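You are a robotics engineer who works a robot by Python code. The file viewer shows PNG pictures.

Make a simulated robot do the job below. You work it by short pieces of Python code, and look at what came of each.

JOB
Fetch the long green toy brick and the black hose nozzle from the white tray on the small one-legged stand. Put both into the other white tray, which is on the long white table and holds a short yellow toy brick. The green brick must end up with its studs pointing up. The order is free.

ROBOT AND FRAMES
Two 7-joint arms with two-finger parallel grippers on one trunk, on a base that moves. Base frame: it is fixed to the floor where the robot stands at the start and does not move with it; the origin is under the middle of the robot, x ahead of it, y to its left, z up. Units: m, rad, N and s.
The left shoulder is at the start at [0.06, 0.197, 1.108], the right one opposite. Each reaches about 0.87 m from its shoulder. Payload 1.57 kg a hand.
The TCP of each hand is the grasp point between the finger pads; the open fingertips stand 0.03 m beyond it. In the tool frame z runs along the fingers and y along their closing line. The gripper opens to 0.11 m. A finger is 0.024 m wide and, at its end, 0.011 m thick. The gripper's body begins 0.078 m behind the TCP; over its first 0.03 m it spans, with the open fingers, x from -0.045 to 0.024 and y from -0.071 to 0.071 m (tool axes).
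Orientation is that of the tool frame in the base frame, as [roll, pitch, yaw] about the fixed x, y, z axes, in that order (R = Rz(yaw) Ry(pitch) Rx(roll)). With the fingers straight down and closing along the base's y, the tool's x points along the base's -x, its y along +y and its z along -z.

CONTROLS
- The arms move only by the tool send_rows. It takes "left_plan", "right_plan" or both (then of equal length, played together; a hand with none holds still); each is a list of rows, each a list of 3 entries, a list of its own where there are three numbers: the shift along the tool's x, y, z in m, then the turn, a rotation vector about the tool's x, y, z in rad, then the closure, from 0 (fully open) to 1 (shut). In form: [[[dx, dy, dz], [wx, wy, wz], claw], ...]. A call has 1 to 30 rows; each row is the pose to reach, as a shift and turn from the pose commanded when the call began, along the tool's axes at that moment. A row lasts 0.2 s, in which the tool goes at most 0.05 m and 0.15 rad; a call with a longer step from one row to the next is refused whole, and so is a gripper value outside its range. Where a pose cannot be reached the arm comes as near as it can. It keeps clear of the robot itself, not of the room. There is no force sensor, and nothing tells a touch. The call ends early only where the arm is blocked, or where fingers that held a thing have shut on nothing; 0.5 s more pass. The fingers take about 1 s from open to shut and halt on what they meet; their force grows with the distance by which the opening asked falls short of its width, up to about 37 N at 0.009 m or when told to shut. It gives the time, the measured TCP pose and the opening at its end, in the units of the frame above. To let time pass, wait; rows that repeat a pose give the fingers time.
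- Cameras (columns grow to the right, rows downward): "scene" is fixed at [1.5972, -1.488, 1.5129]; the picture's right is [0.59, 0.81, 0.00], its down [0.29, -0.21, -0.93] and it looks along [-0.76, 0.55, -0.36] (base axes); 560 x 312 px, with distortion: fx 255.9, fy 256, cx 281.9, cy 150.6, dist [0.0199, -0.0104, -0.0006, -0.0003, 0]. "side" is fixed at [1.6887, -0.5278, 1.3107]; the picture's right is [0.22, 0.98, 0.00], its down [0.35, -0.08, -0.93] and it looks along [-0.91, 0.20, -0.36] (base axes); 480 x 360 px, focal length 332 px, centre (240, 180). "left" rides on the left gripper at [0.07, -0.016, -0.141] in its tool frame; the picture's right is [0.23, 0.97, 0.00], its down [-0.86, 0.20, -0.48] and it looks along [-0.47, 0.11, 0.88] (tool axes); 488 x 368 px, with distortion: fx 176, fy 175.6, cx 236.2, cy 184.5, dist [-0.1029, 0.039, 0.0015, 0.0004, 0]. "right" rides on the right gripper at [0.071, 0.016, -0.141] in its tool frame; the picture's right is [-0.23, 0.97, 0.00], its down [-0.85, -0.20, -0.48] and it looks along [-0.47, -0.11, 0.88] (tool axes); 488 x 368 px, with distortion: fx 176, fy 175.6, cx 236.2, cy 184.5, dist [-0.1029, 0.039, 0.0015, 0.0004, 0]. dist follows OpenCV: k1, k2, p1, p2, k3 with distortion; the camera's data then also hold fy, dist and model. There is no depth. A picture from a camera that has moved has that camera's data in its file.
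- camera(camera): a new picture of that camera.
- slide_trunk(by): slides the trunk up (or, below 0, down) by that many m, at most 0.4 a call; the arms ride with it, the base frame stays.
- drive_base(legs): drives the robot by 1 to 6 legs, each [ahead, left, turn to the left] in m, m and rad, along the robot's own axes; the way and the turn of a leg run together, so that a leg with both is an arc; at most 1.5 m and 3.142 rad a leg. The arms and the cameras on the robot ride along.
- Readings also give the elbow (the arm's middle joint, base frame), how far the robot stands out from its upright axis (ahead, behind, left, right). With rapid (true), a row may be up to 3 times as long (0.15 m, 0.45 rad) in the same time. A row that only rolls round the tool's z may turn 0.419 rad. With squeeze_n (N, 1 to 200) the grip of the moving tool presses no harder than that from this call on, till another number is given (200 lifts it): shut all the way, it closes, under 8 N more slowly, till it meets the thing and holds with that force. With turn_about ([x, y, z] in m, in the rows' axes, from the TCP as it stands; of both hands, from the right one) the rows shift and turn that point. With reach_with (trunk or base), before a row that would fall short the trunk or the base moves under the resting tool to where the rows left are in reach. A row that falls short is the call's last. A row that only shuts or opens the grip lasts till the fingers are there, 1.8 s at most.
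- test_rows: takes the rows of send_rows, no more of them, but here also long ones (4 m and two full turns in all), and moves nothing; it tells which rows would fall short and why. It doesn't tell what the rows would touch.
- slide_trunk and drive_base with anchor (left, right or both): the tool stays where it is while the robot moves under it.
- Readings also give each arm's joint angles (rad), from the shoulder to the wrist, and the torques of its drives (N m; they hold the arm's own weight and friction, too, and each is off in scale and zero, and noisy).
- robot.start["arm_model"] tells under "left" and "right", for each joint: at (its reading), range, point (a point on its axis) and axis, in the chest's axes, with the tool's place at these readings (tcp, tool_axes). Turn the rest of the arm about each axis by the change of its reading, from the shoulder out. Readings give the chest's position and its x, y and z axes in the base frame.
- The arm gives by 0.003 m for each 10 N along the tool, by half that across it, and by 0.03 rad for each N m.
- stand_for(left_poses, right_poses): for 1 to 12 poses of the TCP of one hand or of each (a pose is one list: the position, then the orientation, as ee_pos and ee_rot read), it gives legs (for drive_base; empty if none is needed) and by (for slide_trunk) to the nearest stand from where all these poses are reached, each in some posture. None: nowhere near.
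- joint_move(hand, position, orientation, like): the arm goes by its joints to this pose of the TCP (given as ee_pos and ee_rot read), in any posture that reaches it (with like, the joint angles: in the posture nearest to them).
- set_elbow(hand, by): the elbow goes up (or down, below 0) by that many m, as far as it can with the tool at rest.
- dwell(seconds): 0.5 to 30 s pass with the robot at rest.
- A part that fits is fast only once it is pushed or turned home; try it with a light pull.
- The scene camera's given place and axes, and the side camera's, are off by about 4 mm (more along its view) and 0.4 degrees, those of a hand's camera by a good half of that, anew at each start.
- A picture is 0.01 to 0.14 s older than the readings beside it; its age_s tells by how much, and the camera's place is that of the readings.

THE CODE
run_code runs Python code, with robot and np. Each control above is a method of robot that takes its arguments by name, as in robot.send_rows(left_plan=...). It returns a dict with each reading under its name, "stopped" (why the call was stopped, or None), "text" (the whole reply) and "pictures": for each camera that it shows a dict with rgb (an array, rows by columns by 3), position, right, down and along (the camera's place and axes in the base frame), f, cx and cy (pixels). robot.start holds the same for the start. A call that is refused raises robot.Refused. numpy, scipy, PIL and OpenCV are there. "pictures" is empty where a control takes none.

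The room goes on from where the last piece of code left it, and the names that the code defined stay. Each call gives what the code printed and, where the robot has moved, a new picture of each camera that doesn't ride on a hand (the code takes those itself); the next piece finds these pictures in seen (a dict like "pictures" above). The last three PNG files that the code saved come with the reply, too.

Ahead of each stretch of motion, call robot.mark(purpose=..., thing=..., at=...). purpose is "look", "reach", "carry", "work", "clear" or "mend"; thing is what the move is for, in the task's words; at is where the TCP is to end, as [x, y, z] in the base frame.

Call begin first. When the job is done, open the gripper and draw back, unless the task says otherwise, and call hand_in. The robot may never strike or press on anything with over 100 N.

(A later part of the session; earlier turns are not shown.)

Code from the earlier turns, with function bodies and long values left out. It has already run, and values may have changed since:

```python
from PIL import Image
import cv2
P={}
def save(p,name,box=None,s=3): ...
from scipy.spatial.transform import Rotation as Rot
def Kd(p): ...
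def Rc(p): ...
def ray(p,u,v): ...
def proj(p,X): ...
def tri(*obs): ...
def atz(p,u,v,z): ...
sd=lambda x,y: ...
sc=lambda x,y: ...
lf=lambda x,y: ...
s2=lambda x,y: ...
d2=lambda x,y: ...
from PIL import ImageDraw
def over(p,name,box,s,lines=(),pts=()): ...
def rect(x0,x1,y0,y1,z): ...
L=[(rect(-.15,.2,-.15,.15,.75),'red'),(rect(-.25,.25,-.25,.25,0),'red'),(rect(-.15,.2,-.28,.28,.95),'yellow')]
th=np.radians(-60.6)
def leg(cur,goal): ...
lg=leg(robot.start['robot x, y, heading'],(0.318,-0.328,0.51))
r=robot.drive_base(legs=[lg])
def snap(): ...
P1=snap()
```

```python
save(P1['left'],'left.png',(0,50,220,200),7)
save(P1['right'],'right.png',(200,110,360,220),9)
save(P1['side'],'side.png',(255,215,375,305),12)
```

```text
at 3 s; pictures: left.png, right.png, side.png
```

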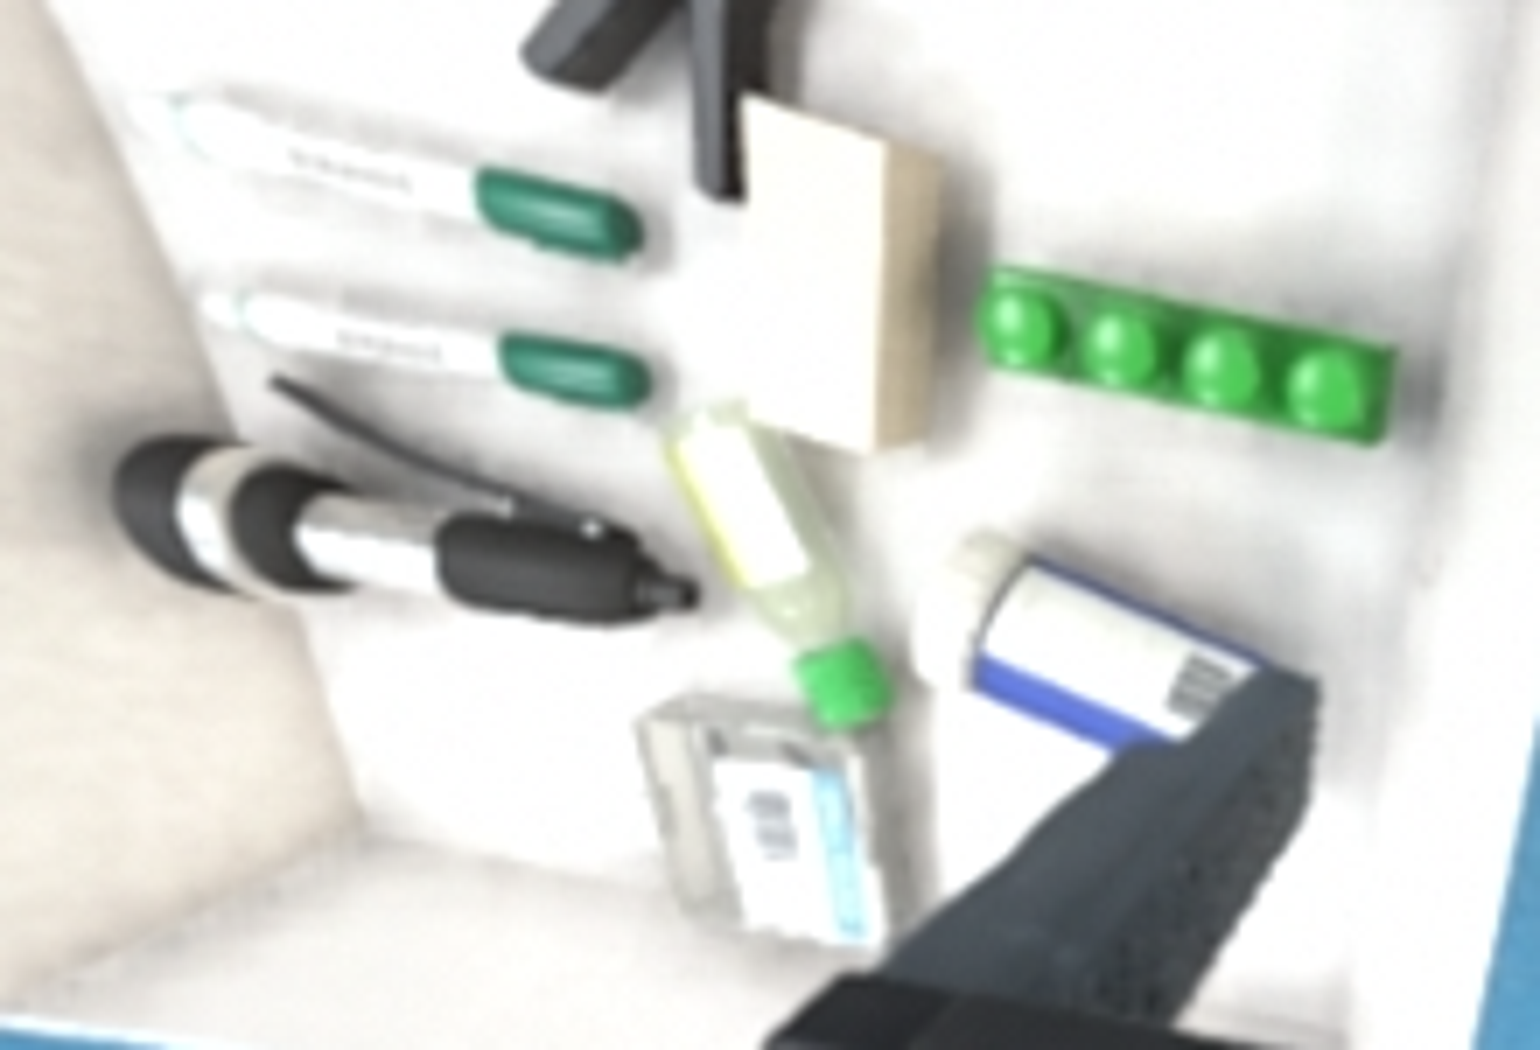

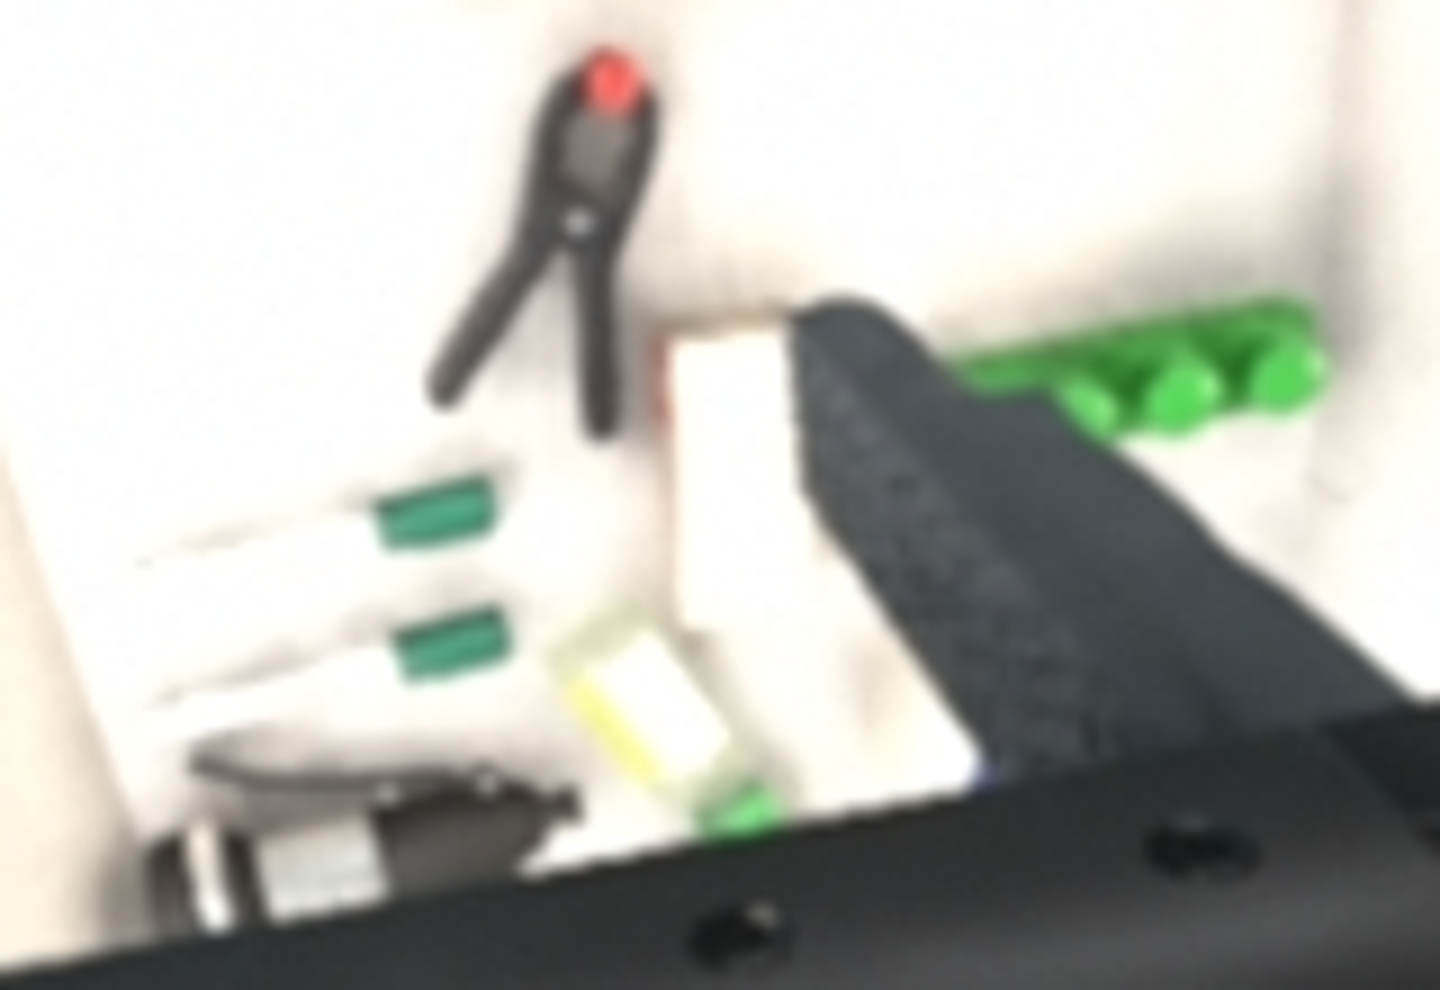

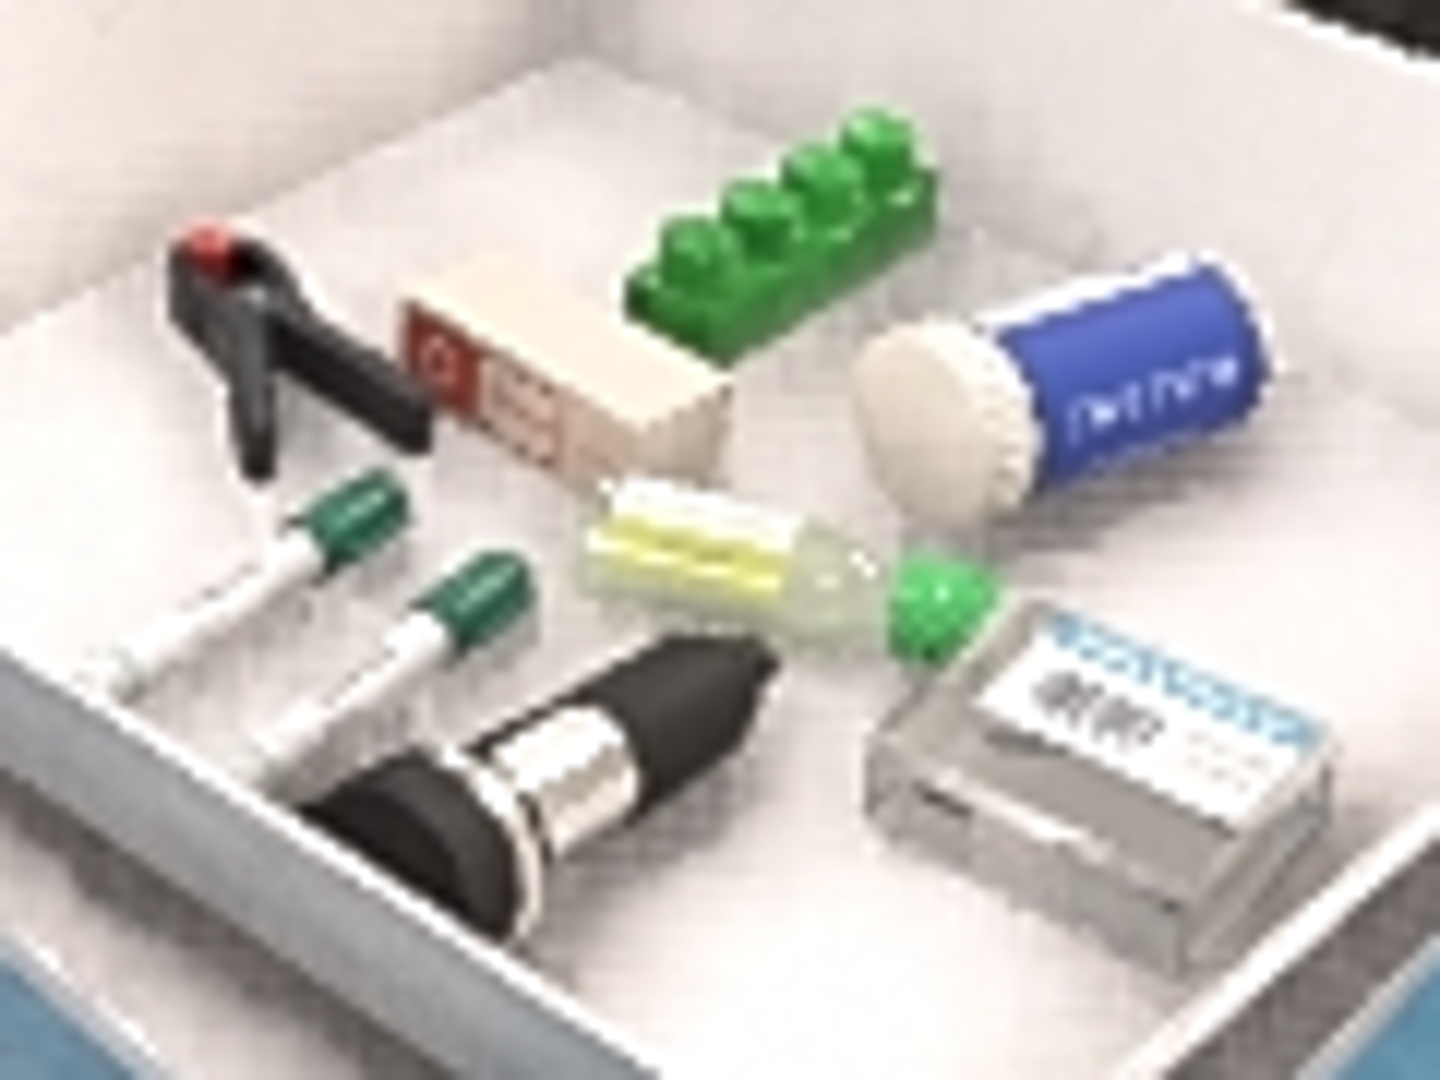

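```python
l1=lambda x,y:(P1['left'],x/7-.5,50+y/7-.5)
r1=lambda x,y:(P1['right'],200+x/9-.5,110+y/9-.5)
s1=lambda x,y:(P1['side'],255+x/12-.5,215+y/12-.5)
ang=np.radians(29.4);U=np.array([np.cos(ang),np.sin(ang),0]);V=np.array([-np.sin(ang),np.cos(ang),0]);C0=np.array([0.817,-0.092,0])
def uv(X): X=np.array(X)-C0; return np.array([X@U,X@V,X[2]]).round(4)
def xy(u,v,z): return C0+u*U+v*V+np.array([0,0,z])
def T(n,*o):
    X,e=tri(*o);print(n,X,uv(X),e);return X
T('stud4',l1(1325,392),r1(1288,376),s1(878,128))
T('stud4',l1(1325,392),r1(1288,376))
T('stud3',l1(1218,372),r1(1180,397),s1(822,162))
T('stud2',l1(1117,351),s1(760,197),lf(608,592))
T('stud1',l1(1017,330),s1(698,234),lf(562,605))
T('lever end',l1(275,381),r1(192,764),lf(338,778))
T('pin1',l1(592,527),r1(489,781))
T('pin2',l1(504,505),r1(389,793))
T('tip',l1(690,594),r1(578,803),s1(772,655))
T('chrome',l1(365,542),r1(320,868),s1(560,775))
T('cap2',l1(575,373),r1(452,645),s1(478,598))
T('cap1',l1(558,213),r1(436,513),s1(352,517))
T('floor corner A',(P1['left'],545/2.5-.5,90/2.5-.5),(P1['right'],872/2.5-.5,230/2.5-.5),s1(580,55))
T('rim A',(P1['right'],1026/2.5-.5,131/2.5-.5),sd(562,66),sc(247,103))
T('rim B',(P1['right'],371/2.5-.5,291/2.5-.5),sd(66,274),sc(90,425))
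T('clamp pin',(P1['right'],660/2.5-.5,337/2.5-.5),(P1['left'],243/2.5-.5,96/2.5-.5))
def top(p,z,u0,u1,v0,v1,res=0.0004,xyf=None,grid=0.02):
    xyf=xyf or xy
    us=np.arange(u1,u0,-res);vs=np.arange(v1,v0,-res)
    UU,VV=np.meshgrid(us,vs,indexing='ij')
    o=xyf(0,0,z);a=xyf(1,0,z)-o;b=xyf(0,1,z)-o
    X=o+UU.reshape(-1,1)*a+VV.reshape(-1,1)*b
    K,d=Kd(p);c=(X-p['position'])@Rc(p);x=c[:,0]/c[:,2];y=c[:,1]/c[:,2];r2=x*x+y*y;k=1+d[0]*r2+d[1]*r2*r2
    qx=K[0,0]*(x*k+2*d[2]*x*y+d[3]*(r2+2*x*x))+K[0,2];qy=K[1,1]*(y*k+d[2]*(r2+2*y*y)+2*d[3]*x*y)+K[1,2]
    qx[c[:,2]<=0]=-10
    im=Image.fromarray(cv2.remap(p['rgb'],qx.reshape(UU.shape).astype('f4'),qy.reshape(UU.shape).astype('f4'),cv2.INTER_CUBIC))
    dr=ImageDraw.Draw(im,'RGBA')
    for g in np.arange(np.ceil(u0/grid)*grid,u1,grid):
        dr.line([(0,(u1-g)/res),(im.width,(u1-g)/res)],fill=(255,0,0,60));dr.text((2,(u1-g)/res),'%.2f'%g,fill=(255,0,0,255))
    for g in np.arange(np.ceil(v0/grid)*grid,v1,grid):
        dr.line([((v1-g)/res,0),((v1-g)/res,im.height)],fill=(255,0,0,60));dr.text(((v1-g)/res+2,2),'%.2f'%g,fill=(255,0,0,255))
    return im
top(P1['left'],0.675,-.14,.2,-.26,.26).save('left.png')
top(P1['right'],0.675,-.14,.2,-.26,.26).save('right.png')
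top(P1['side'],0.675,-.14,.2,-.26,.26).save('side.png')
```

```text
stud4 [0.6737 0.0411 0.6928] [-0.0595  0.1863  0.6928] [0.0061, 0.0036, 0.0044]
stud4 [0.6768 0.0449 0.6817] [-0.0549  0.1881  0.6817] [0.0017, 0.0017]
stud3 [0.6902 0.0133 0.6928] [-0.0588  0.154   0.6928] [0.0061, 0.0041, 0.0042]
stud2 [ 0.7053 -0.0104  0.6929] [-0.0573  0.1259  0.6929] [0.004, 0.0067, 0.0033]
stud1 [ 0.7205 -0.0374  0.6917] [-0.0573  0.0949  0.6917] [0.0045, 0.0068, 0.0033]
lever end [ 0.9222 -0.2335  0.6497] [ 0.0222 -0.1749  0.6497] [0.002, 0.0016, 0.0005]
pin1 [ 0.8939 -0.1325  0.6571] [ 0.0471 -0.073   0.6571] [0.0009, 0.0009]
pin2 [ 0.9126 -0.1632  0.6506] [ 0.0483 -0.109   0.6506] [0.0009, 0.0009]
tip [ 0.8875 -0.0964  0.6665] [ 0.0593 -0.0384  0.6665] [0.0049, 0.0061, 0.0037]
chrome [ 0.9342 -0.1783  0.6796] [ 0.0597 -0.1327  0.6796] [0.003, 0.0058, 0.0034]
cap2 [ 0.8432 -0.1588  0.6631] [-0.01   -0.0711  0.6631] [0.0064, 0.0048, 0.004]
cap1 [ 0.7998 -0.1791  0.6631] [-0.0577 -0.0674  0.6631] [0.0064, 0.0044, 0.0041]
floor corner A [ 0.536  -0.0013  0.6525] [-0.2003  0.217   0.6525] [0.0042, 0.0032, 0.0036]
rim A [0.4667 0.0132 0.7485] [-0.2535  0.2636  0.7485] [0.0013, 0.0024, 0.0032]
rim B [ 0.7182 -0.4387  0.7433] [-0.2563 -0.2535  0.7433] [0.0013, 0.0021, 0.0018]
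clamp pin [ 0.7025 -0.1723  0.6608] [-0.1392 -0.0137  0.6608] [0.0016, 0.0016]
at 3 s; pictures: left.png, right.png, side.png
```

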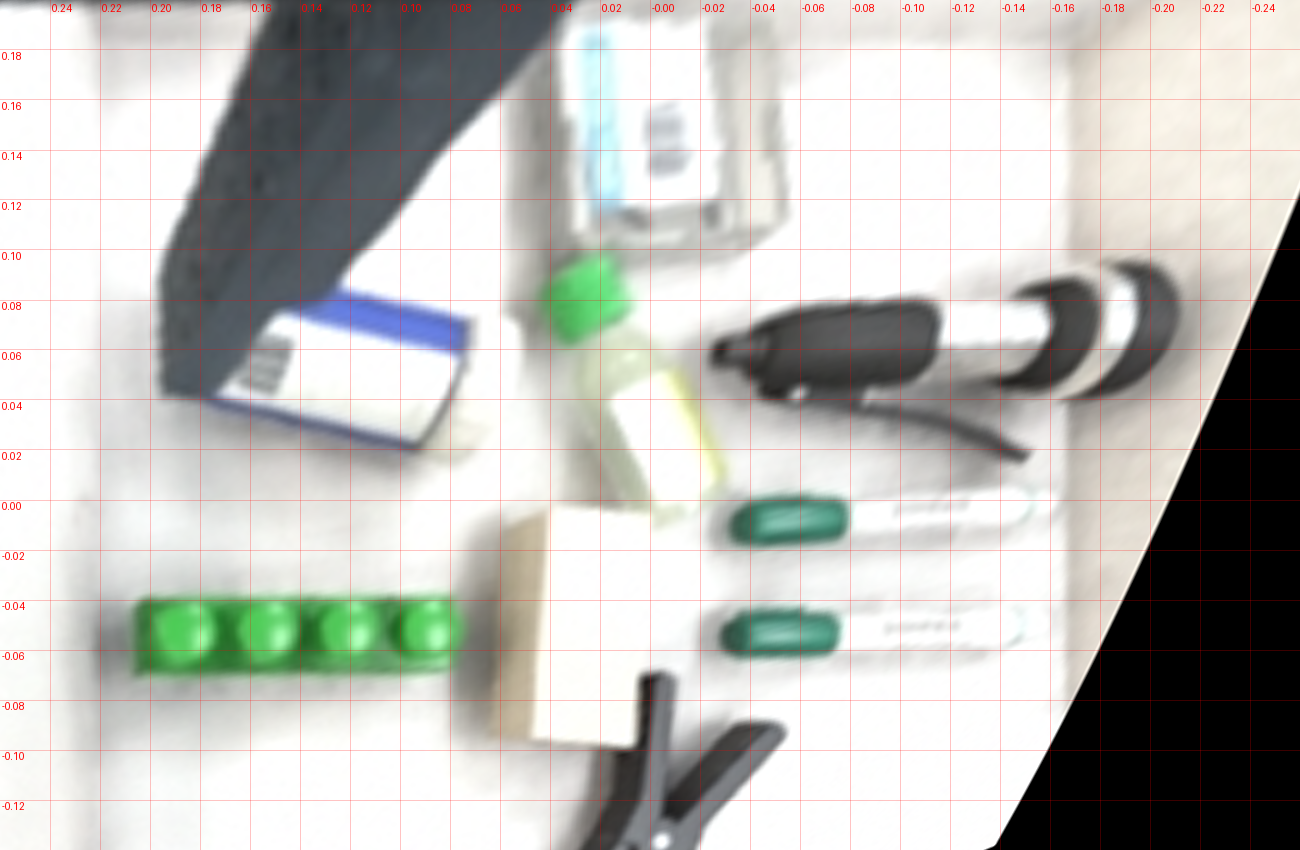

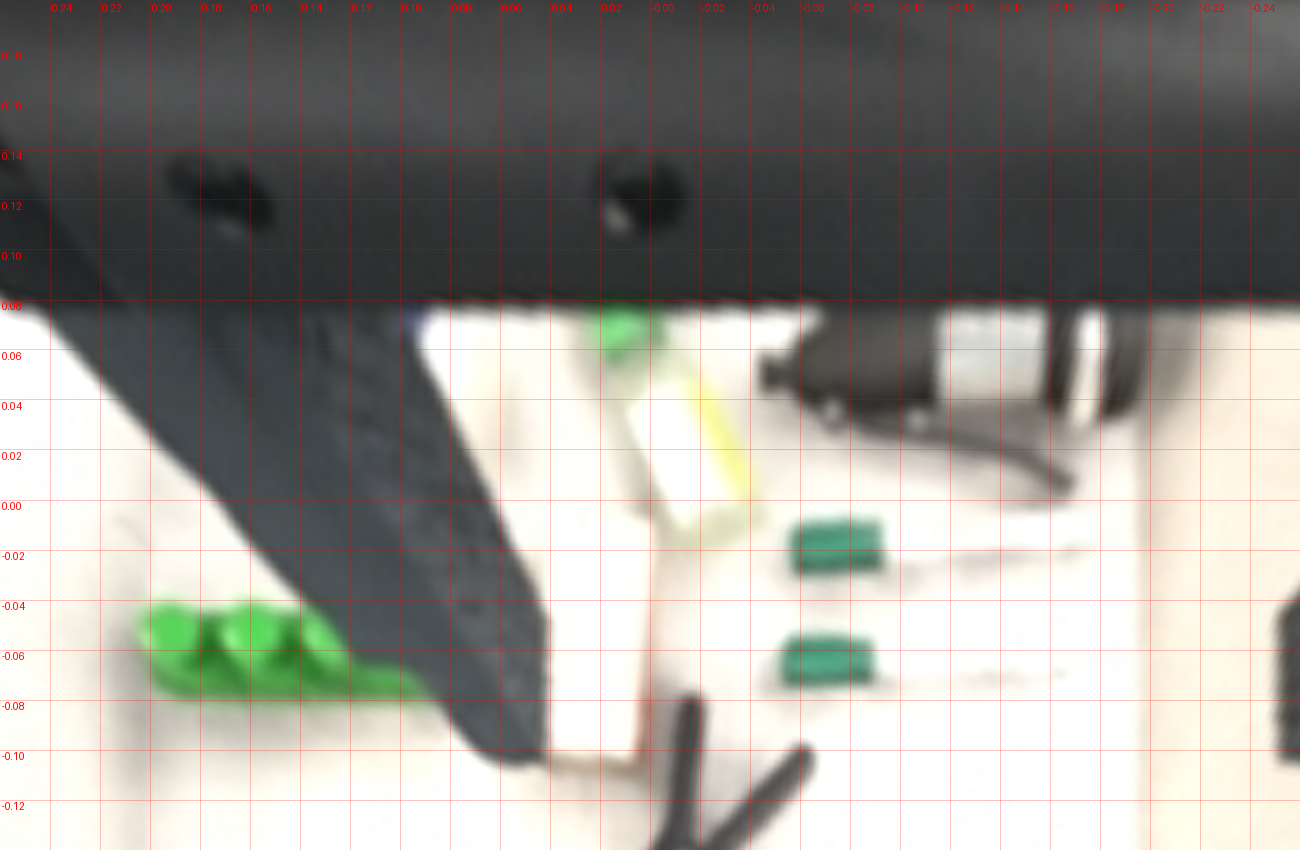

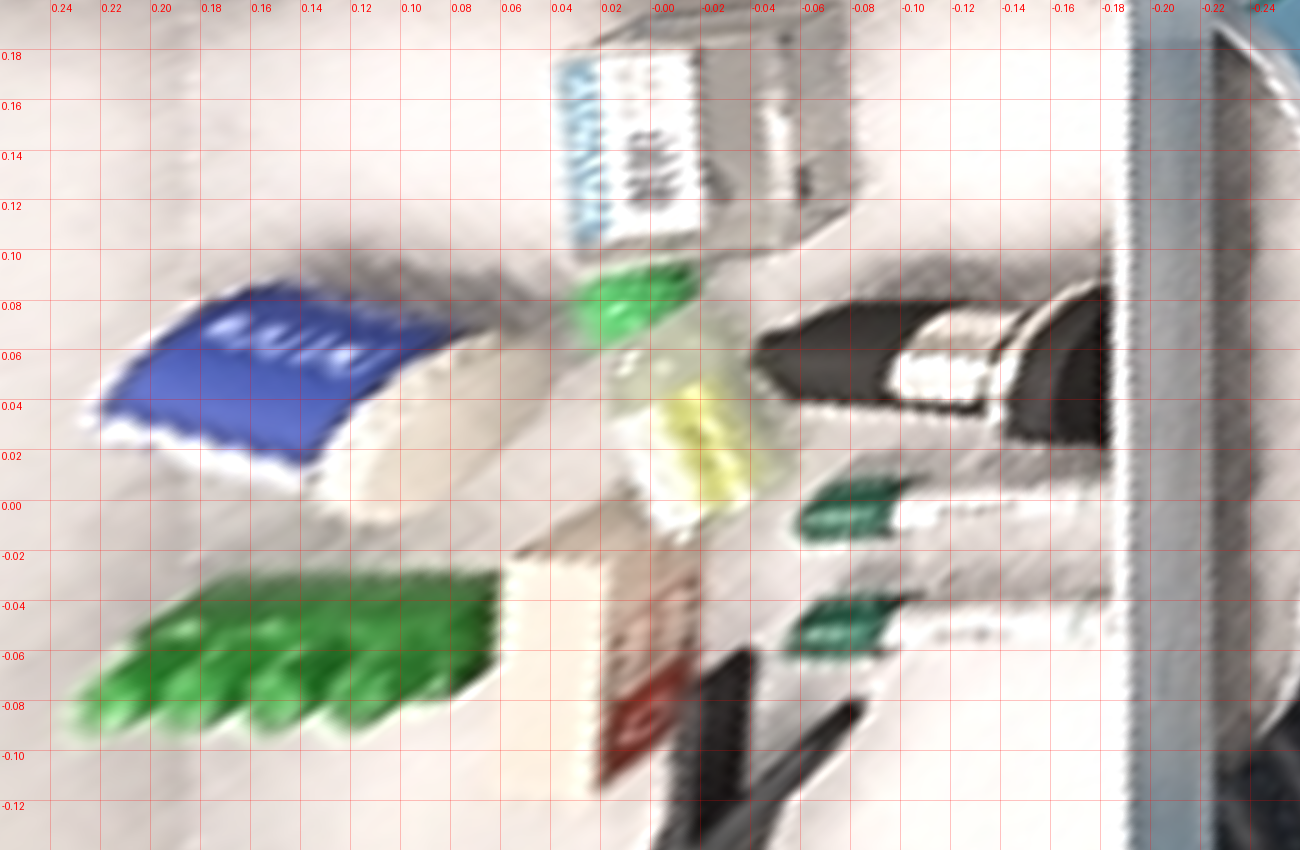

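```python
from scipy.spatial.transform import Slerp
def state():
    return robot.camera(camera='side')
def pose(r,h): return np.array(r[h+'_ee_pos']),Rot.from_euler('xyz',r[h+'_ee_rot'])
def down(th): return Rot.from_euler('xyz',[np.pi,0,np.pi+th])
def ease(n,a=0.25):
    t=(np.arange(n)+.5)/n; v=np.minimum(1,np.minimum(t,1-t)/a); s=np.cumsum(v); return s/s[-1]
def bez(pts,s):
    pts=[np.array(p,float) for p in pts]
    tt=np.linspace(0,1,200)[:,None]; Q=[p[None]+0*tt for p in pts]
    while len(Q)>1: Q=[(1-tt)*Q[i]+tt*Q[i+1] for i in range(len(Q)-1)]
    Q=Q[0];L=np.r_[0,np.cumsum(np.linalg.norm(np.diff(Q,axis=0),axis=1))]
    if L[-1]<1e-9: return np.repeat(Q[:1],len(s),0)
    return np.array([np.interp(s*L[-1],L,Q[:,k]) for k in range(3)]).T
def plan(r,h,pts,R1,c0,c1,n,a=0.25):
    p0,R0=pose(r,h); s=ease(n,a); Q=bez([p0]+list(pts),s)
    w=(R0.inv()*R1).as_rotvec() if R1 is not None else np.zeros(3)
    return [[R0.inv().apply(q-p0).tolist(),(w*k).tolist(),float(c0+(c1-c0)*k)] for q,k in zip(Q,s)]
cl=lambda o:1-o/0.11
print([k for k in state().keys()])
lp=plan(r,'left',[xy(-0.055,0.143,0.88),xy(-0.055,0.143,0.775)],down(ang-np.pi/2),0,cl(0.062),15,0.2)
rp=plan(r,'right',[xy(0.062,-0.125,0.92),xy(0.062,-0.125,0.775)],down(ang+np.pi/2+0.03),0,cl(0.07),15,0.2)
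t=robot.test_rows(left_plan=lp,right_plan=rp);print(t['text'])
lp2=plan(r,'left',[xy(-0.055,0.143,0.88),xy(-0.055,0.143,0.68)],down(ang-np.pi/2),0,cl(0.062),15,0.2)
rp2=plan(r,'right',[xy(0.062,-0.125,0.92),xy(0.062,-0.125,0.68)],down(ang+np.pi/2+0.03),0,cl(0.07),15,0.2)
t=robot.test_rows(left_plan=lp2,right_plan=rp2);print(t['text'])
```

```text
['stopped', 'text', 'taken', 'pictures']
every row is in reach
every row is in reach
at 3 s; pictures: scene, side
```

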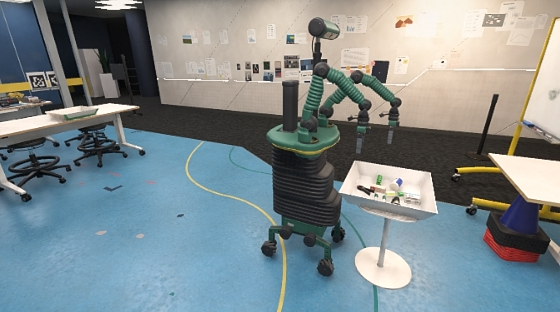

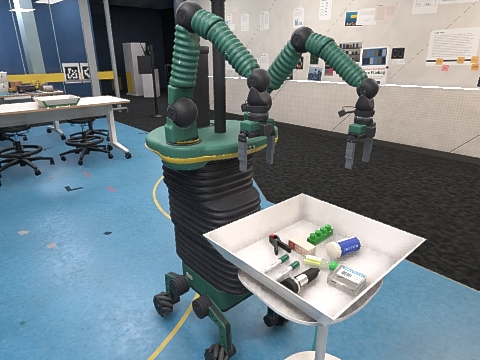

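```python
robot.mark(purpose='reach',thing='long green toy brick and black hose nozzle',at=xy(-0.055,0.143,0.775).tolist())
r=robot.send_rows(left_plan=lp,right_plan=rp);print(r['text'])
print(uv(r['left_ee_pos']),uv(r['right_ee_pos']))
P2=snap();r2=r
save(P2['left'],'left.png',(100,30,380,250),5);save(P2['right'],'right.png',(100,30,380,250),5)
save(P2['side'],'side.png',(240,170,380,310),8)
```

```text
time_s: 7.4
left_ee_pos: [0.6982, 0.0039, 0.7763]
left_ee_rot: [-3.137, 0.0, 2.09]
left_opening: 0.0621
left_joint angles: [0.028, 0.918, 0.316, 1.754, -0.494, 0.55, -0.969]
left_joint torques: [-1.07, -18.53, 2.22, -3.57, -0.08, 0.03, -0.08]
left_elbow: [0.5107, 0.0017, 1.2703]
right_ee_pos: [0.9316, -0.1704, 0.7742]
right_ee_rot: [-3.141, -0.005, -1.024]
right_opening: 0.0707
right_joint angles: [0.089, 1.162, 0.271, 1.175, -0.339, 0.843, -1.351]
right_joint torques: [0.42, -22.29, 1.66, -7.19, -0.11, 0.06, 0.08]
right_elbow: [0.7353, -0.3371, 1.2005]
left joints allow a turn about the tool's z of: [2.443, -3.142]
right joints allow a turn about the tool's z of: [4.887, -1.92]
trunk travel left (down, up): [-0.603, 0.387]
robot x, y, heading: [0.3211, -0.3304, 0.513]
stands out: [0.668, 0.332, 0.303, 0.3]
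chest position: [0.3218, -0.3282, 1.1076]
chest axes: [[0.8692, 0.4944, -0.003], [-0.4944, 0.8692, 0.0002], [0.0027, 0.0013, 1.0]]
[-0.0564  0.1419  0.7763] [ 0.0614 -0.1246  0.7742]
at 7 s; pictures: scene, side, left.png, right.png, side.png
```

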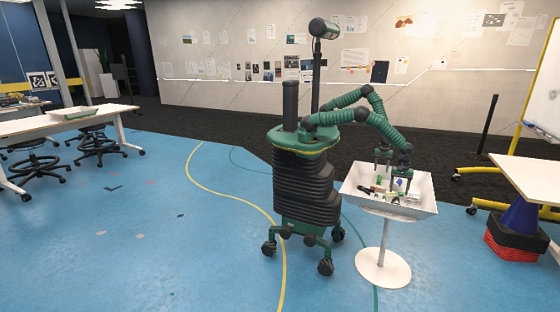

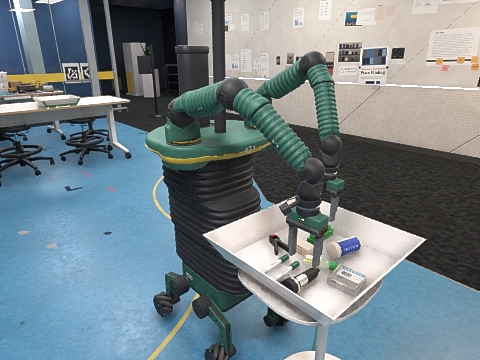

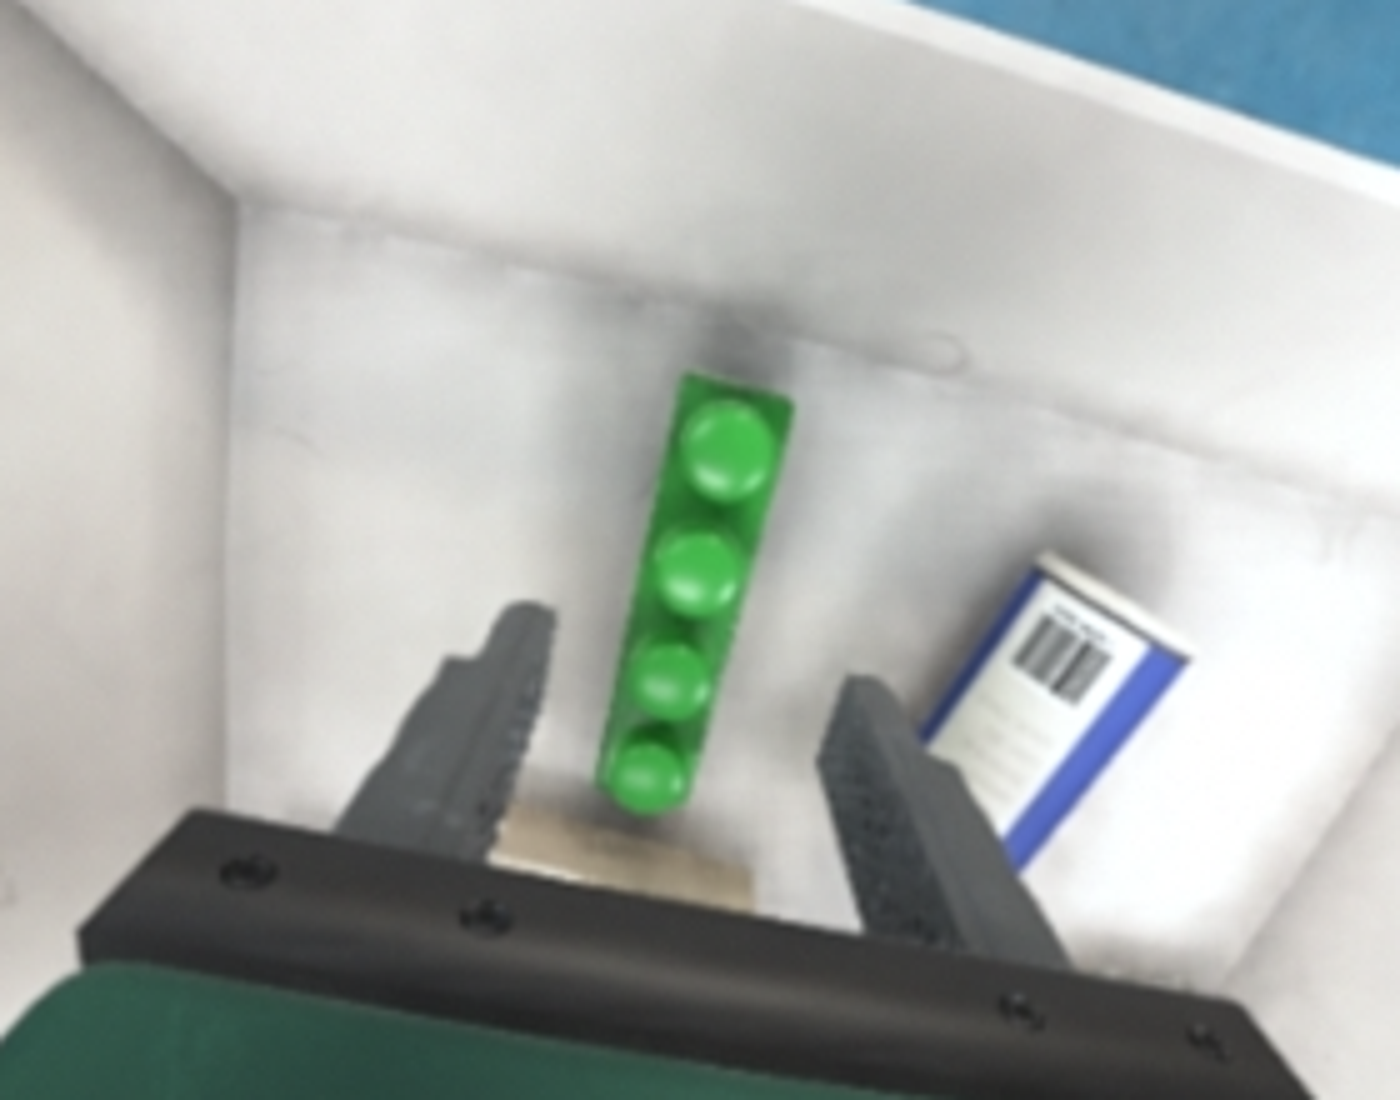

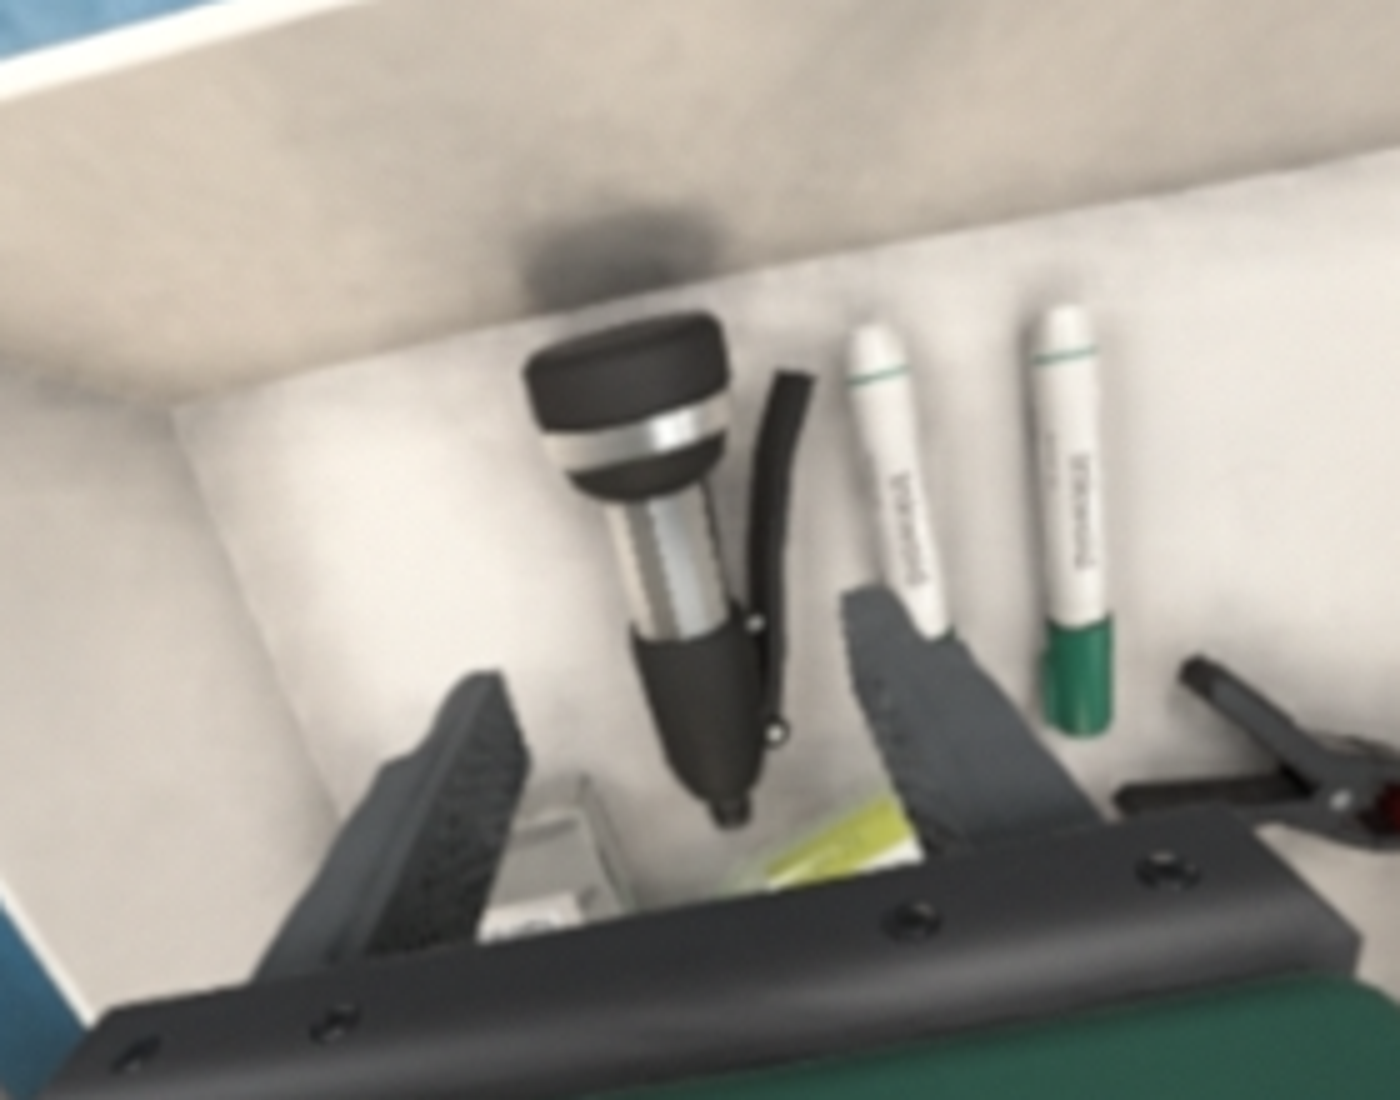

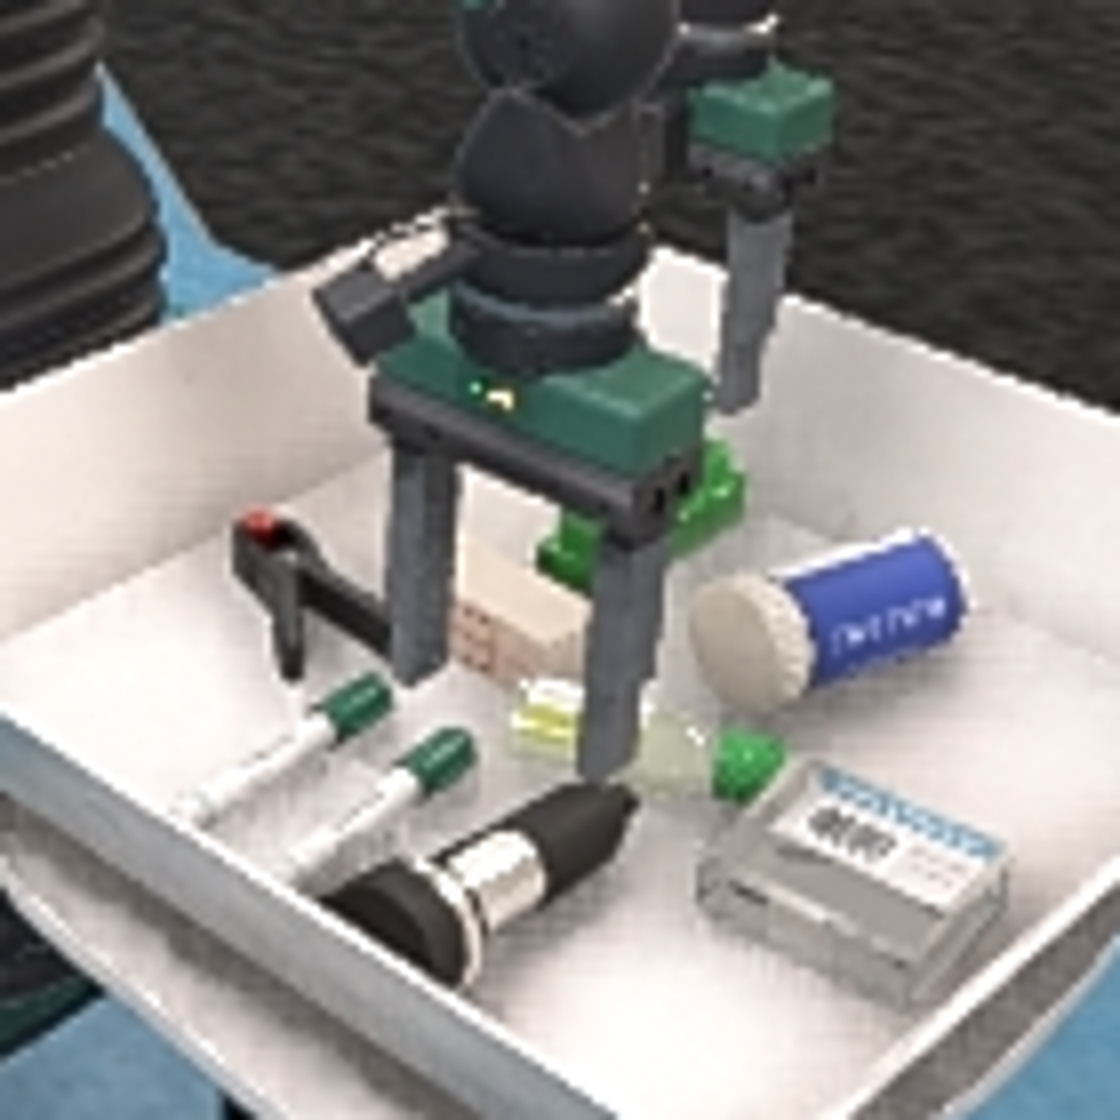

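```python
l2=lambda x,y:(P2['left'],100+x/5-.5,30+y/5-.5)
q2=lambda x,y:(P2['right'],100+x/5-.5,30+y/5-.5)
s3=lambda x,y:(P2['side'],240+x/8-.5,170+y/8-.5)
L1=lambda x,y:(P1['left'],x/2.5-.5,y/2.5-.5)
R1=lambda x,y:(P1['right'],x/2.5-.5,y/2.5-.5)
obs={
'floorA':[l2(238,203),L1(545,90),R1(872,230),s1(580,55)],
'floorC':[q2(170,408),l1(365,832)],
'stud4':[l2(728,452),l1(1325,392),r1(1288,376),s1(878,128)],
'stud3':[l2(696,576),l1(1218,372),r1(1180,397),s1(822,162)],
'stud2':[l2(669,685),l1(1117,351),s1(760,197)],
'stud1':[l2(646,782),l1(1017,330),s1(698,234)],
'bcorner':[l2(796,400),l1(1382,447),s1(940,175)],
'lever':[q2(796,374),l1(275,381),r1(192,764),lf(338,778)],
'pin1':[q2(774,733),l1(592,527),r1(489,781)],
'pin2':[q2(755,622),l1(504,505),r1(389,793)],
'tip':[q2(732,822),l1(690,594),r1(578,803),s1(772,655)],
'clamp':[q2(1342,800),R1(660,337),L1(243,96),s1(256,298)],
'cap1':[q2(1078,678),l1(558,213),r1(436,513),s1(352,517),sc(462,455),lf(378,650)],
'cap2':[l1(575,373),r1(452,645),s1(478,598),sc(541,473),lf(424,713)],
'ring1':[q2(1065,358),l1(195,128)],
'ring2':[q2(878,379),l1(256,320)],
'rimA':[R1(1026,131),sd(562,66),sc(247,103),lf(590,84)],
'rimB':[R1(371,291),sd(66,274),sc(90,425)],
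'rimC':[sd(720,700),sc(1080,635)],
'rimD':[sd(1184,295),sc(1008,223)],
'barcode':[l2(1062,658),l1(1203,688)],
}
for k,o in obs.items(): T(k,*o)
from scipy.optimize import least_squares
def camname(p):
    for D in (P,P1,P2):
        for k,v in D.items():
            if v is p: return k
names=['scene','side','left','right']
def corr(p,x):
    q=dict(p);R=Rc(p);q['position']=p['position']+R@x[:3];R2=R@Rot.from_rotvec(x[3:]).as_matrix()
    q['right'],q['down'],q['along']=R2.T;return q
keys=list(obs)
def res(x):
    cs=x[:24].reshape(4,6);X=x[24:].reshape(-1,3);o=[]
    for i,n in enumerate(names):
        k=1 if i<2 else .6
        o+=list(cs[i,:3]/(.003*k))+list(cs[i,3:]/(.005*k))
    for Xi,k in zip(X,keys):
        for p,u,v in obs[k]:
            o+=list((proj(corr(p,cs[names.index(camname(p))]),Xi)[0]-[u,v])/.5)
    return np.array(o)
x0=np.r_[np.zeros(24),np.concatenate([tri(*obs[k])[0] for k in keys])]
S=least_squares(res,x0,loss='soft_l1');print(S.cost,np.std(S.fun))
CAL=dict(zip(names,S.x[:24].reshape(4,6)));print({k:v.round(4) for k,v in CAL.items()})
for k,X in zip(keys,S.x[24:].reshape(-1,3)): print(k,uv(X))
top(corr(P2['left'],CAL['left']),0.672,-.14,.06,.04,.24,.00025,grid=.01).save('left.png')
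top(corr(P2['right'],CAL['right']),0.672,-.04,.14,-.23,-.01,.0002,grid=.01).save('right.png')
```

```text
floorA [ 0.5377 -0.0017  0.6522] [-0.199   0.2158  0.6522] [0.0043, 0.0044, 0.0027, 0.0047]
floorC [ 1.0928 -0.1678  0.6448] [ 0.2031 -0.2014  0.6448] [0.0012, 0.0012]
stud4 [0.6748 0.0411 0.6931] [-0.0585  0.1858  0.6931] [0.0026, 0.0057, 0.0039, 0.005]
stud3 [0.691  0.0134 0.693 ] [-0.058   0.1537  0.693 ] [0.002, 0.0058, 0.0044, 0.0046]
stud2 [ 0.7066 -0.0124  0.6951] [-0.0571  0.1235  0.6951] [0.0013, 0.0052, 0.0054]
stud1 [ 0.7222 -0.0394  0.6942] [-0.0568  0.0924  0.6942] [0.0016, 0.0054, 0.0056]
bcorner [0.6801 0.0627 0.6793] [-0.0433  0.202   0.6793] [0.0026, 0.0055, 0.0052]
lever [ 0.9203 -0.2323  0.6517] [ 0.0211 -0.1729  0.6517] [0.0012, 0.0025, 0.0019, 0.0005]
pin1 [ 0.8901 -0.1315  0.6624] [ 0.0443 -0.0703  0.6624] [0.0018, 0.0021, 0.0027]
pin2 [ 0.908  -0.162   0.6564] [ 0.0449 -0.1057  0.6564] [0.002, 0.0026, 0.0027]
tip [ 0.8887 -0.0965  0.6659] [ 0.0603 -0.0391  0.6659] [0.0022, 0.0045, 0.0057, 0.0049]
clamp [ 0.6991 -0.172   0.672 ] [-0.142  -0.0118  0.672 ] [0.0012, 0.0028, 0.0065, 0.0061]
cap1 [ 0.8    -0.177   0.6635] [-0.0565 -0.0657  0.6635] [0.0044, 0.0047, 0.0065, 0.0049, 0.0075, 0.0051]
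cap2 [ 0.8415 -0.1562  0.6648] [-0.0102 -0.068   0.6648] [0.0053, 0.0078, 0.0036, 0.0065, 0.0051]
ring1 [ 0.8537 -0.2585  0.6591] [-0.0498 -0.1631  0.6591] [0.002, 0.002]
ring2 [ 0.9    -0.2365  0.6592] [ 0.0014 -0.1666  0.6592] [0.0021, 0.0021]
rimA [0.4617 0.0217 0.7415] [-0.2537  0.2735  0.7415] [0.0042, 0.0049, 0.0062, 0.0083]
rimB [ 0.7182 -0.4387  0.7433] [-0.2563 -0.2535  0.7433] [0.0013, 0.0021, 0.0018]
rimC [ 1.1645 -0.1967  0.7495] [ 0.2513 -0.2618  0.7495] [0.0005, 0.0005]
rimD [0.9096 0.2592 0.7514] [0.2531 0.2605 0.7514] [0.0023, 0.0023]
barcode [0.7874 0.0683 0.6792] [0.0529 0.1542 0.6792] [0.0024, 0.0024]
25.069864977179357 0.6568122037381767
{'scene': array([-0.0002,  0.0003,  0.0004, -0.0043, -0.0002,  0.0025]), 'side': array([-0.0005,  0.0018, -0.0005, -0.0027,  0.0038,  0.0026]), 'left': array([-0.0005, -0.0021, -0.0043, -0.0002, -0.0014,  0.0006]), 'right': array([ 0.0013,  0.0001,  0.0003, -0.0024,  0.0031, -0.0004])}
floorA [-0.1997  0.2173  0.6493]
floorC [ 0.1962 -0.1997  0.6514]
stud4 [-0.0575  0.1875  0.689 ]
stud3 [-0.0573  0.1546  0.6893]
stud2 [-0.0569  0.1226  0.6897]
stud1 [-0.0565  0.0908  0.6895]
bcorner [-0.0422  0.2029  0.6727]
lever [ 0.0187 -0.1714  0.6581]
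pin1 [ 0.0417 -0.0697  0.6675]
pin2 [ 0.042  -0.1046  0.6617]
tip [ 0.0602 -0.039   0.6652]
clamp [-0.1416 -0.011   0.6717]
cap1 [-0.0565 -0.0675  0.6612]
cap2 [-0.009  -0.0714  0.6612]
ring1 [-0.0522 -0.1632  0.6627]
ring2 [-0.0015 -0.1665  0.6631]
rimA [-0.2529  0.275   0.7358]
rimB [-0.2548 -0.2531  0.7372]
rimC [ 0.2525 -0.2582  0.7401]
rimD [0.2556 0.2732 0.7369]
barcode [0.04   0.1614 0.7049]
at 7 s; pictures: left.png, right.png
```

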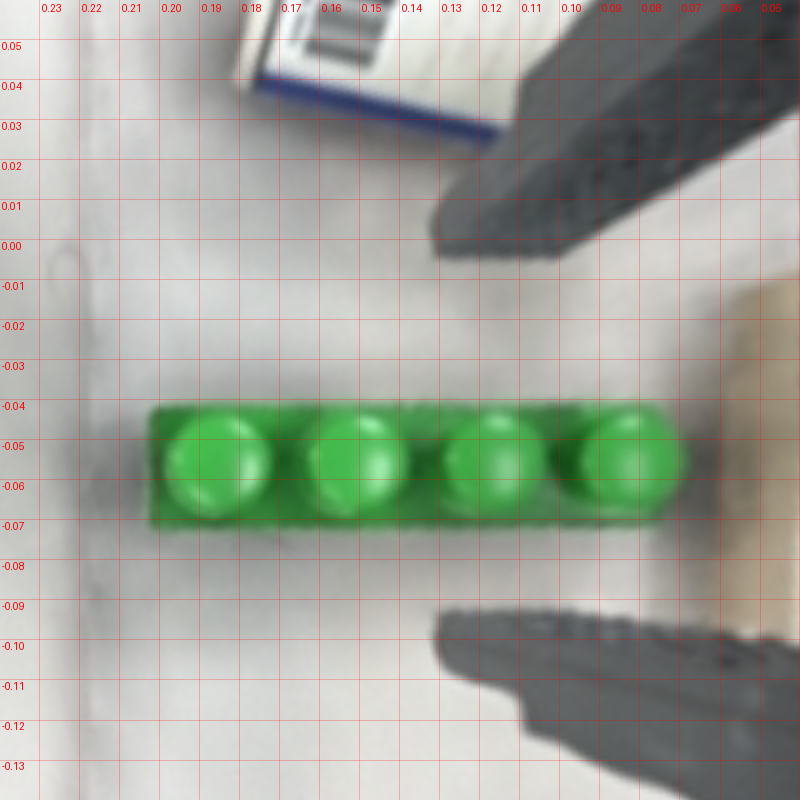

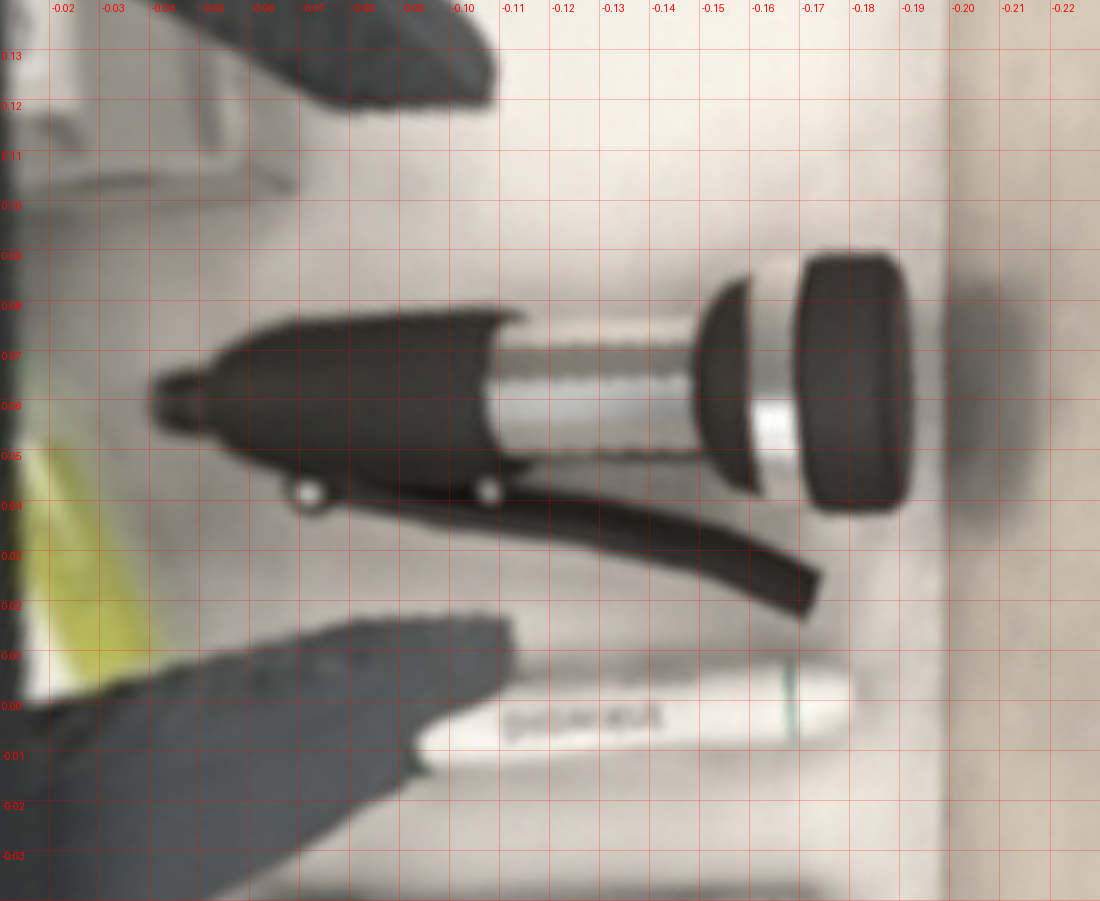

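```python
gl=xy(-0.057,0.139,0.685);gr=xy(0.055,-0.113,0.685)
lp=plan(r,'left',[xy(-0.057,0.139,0.74),gl],down(ang-np.pi/2+0.005),cl(0.062),cl(0.062),6,0.3)
rp=plan(r,'right',[xy(0.055,-0.113,0.755),xy(0.055,-0.113,0.74),gr],down(ang+np.pi/2-0.07),cl(0.064),cl(0.064),6,0.3)
robot.mark(purpose='reach',thing='long green toy brick and black hose nozzle',at=gl.tolist())
r=robot.send_rows(left_plan=lp,right_plan=rp);print(r['text'])
print(uv(r['left_ee_pos']),uv(r['right_ee_pos']))
P3=snap();r3=r
save(P3['left'],'left.png',(100,30,380,250),4);save(P3['right'],'right.png',(100,30,380,250),4)
save(P3['side'],'side.png',(240,170,380,310),7)
```

```text
time_s: 10.0
left_ee_pos: [0.7002, 0.002, 0.6849]
left_ee_rot: [3.139, -0.005, 2.082]
left_opening: 0.0621
left_joint angles: [-0.051, 1.155, 0.223, 1.635, -0.55, 0.412, -0.923]
left_joint torques: [-0.73, -18.95, 2.08, -2.99, -0.18, 0.05, -0.12]
left_elbow: [0.5447, 0.0003, 1.2025]
right_ee_pos: [0.9204, -0.1628, 0.688]
right_ee_rot: [3.139, 0.003, -1.126]
right_opening: 0.0639
right_joint angles: [0.04, 1.363, 0.229, 1.065, -0.328, 0.744, -1.244]
right_joint torques: [0.38, -22.28, 1.45, -6.85, -0.05, 0.09, 0.06]
right_elbow: [0.7424, -0.3189, 1.1378]
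left joints allow a turn about the tool's z of: [2.443, -3.142]
right joints allow a turn about the tool's z of: [4.887, -2.094]
trunk travel left (down, up): [-0.603, 0.387]
robot x, y, heading: [0.3211, -0.3304, 0.513]
stands out: [0.661, 0.332, 0.303, 0.3]
chest position: [0.322, -0.3281, 1.1076]
chest axes: [[0.8692, 0.4944, -0.0032], [-0.4944, 0.8692, 0.0002], [0.0028, 0.0014, 1.0]]
[-0.0556  0.1392  0.6849] [ 0.0553 -0.1124  0.688 ]
at 10 s; pictures: scene, side, left.png, right.png, side.png
```

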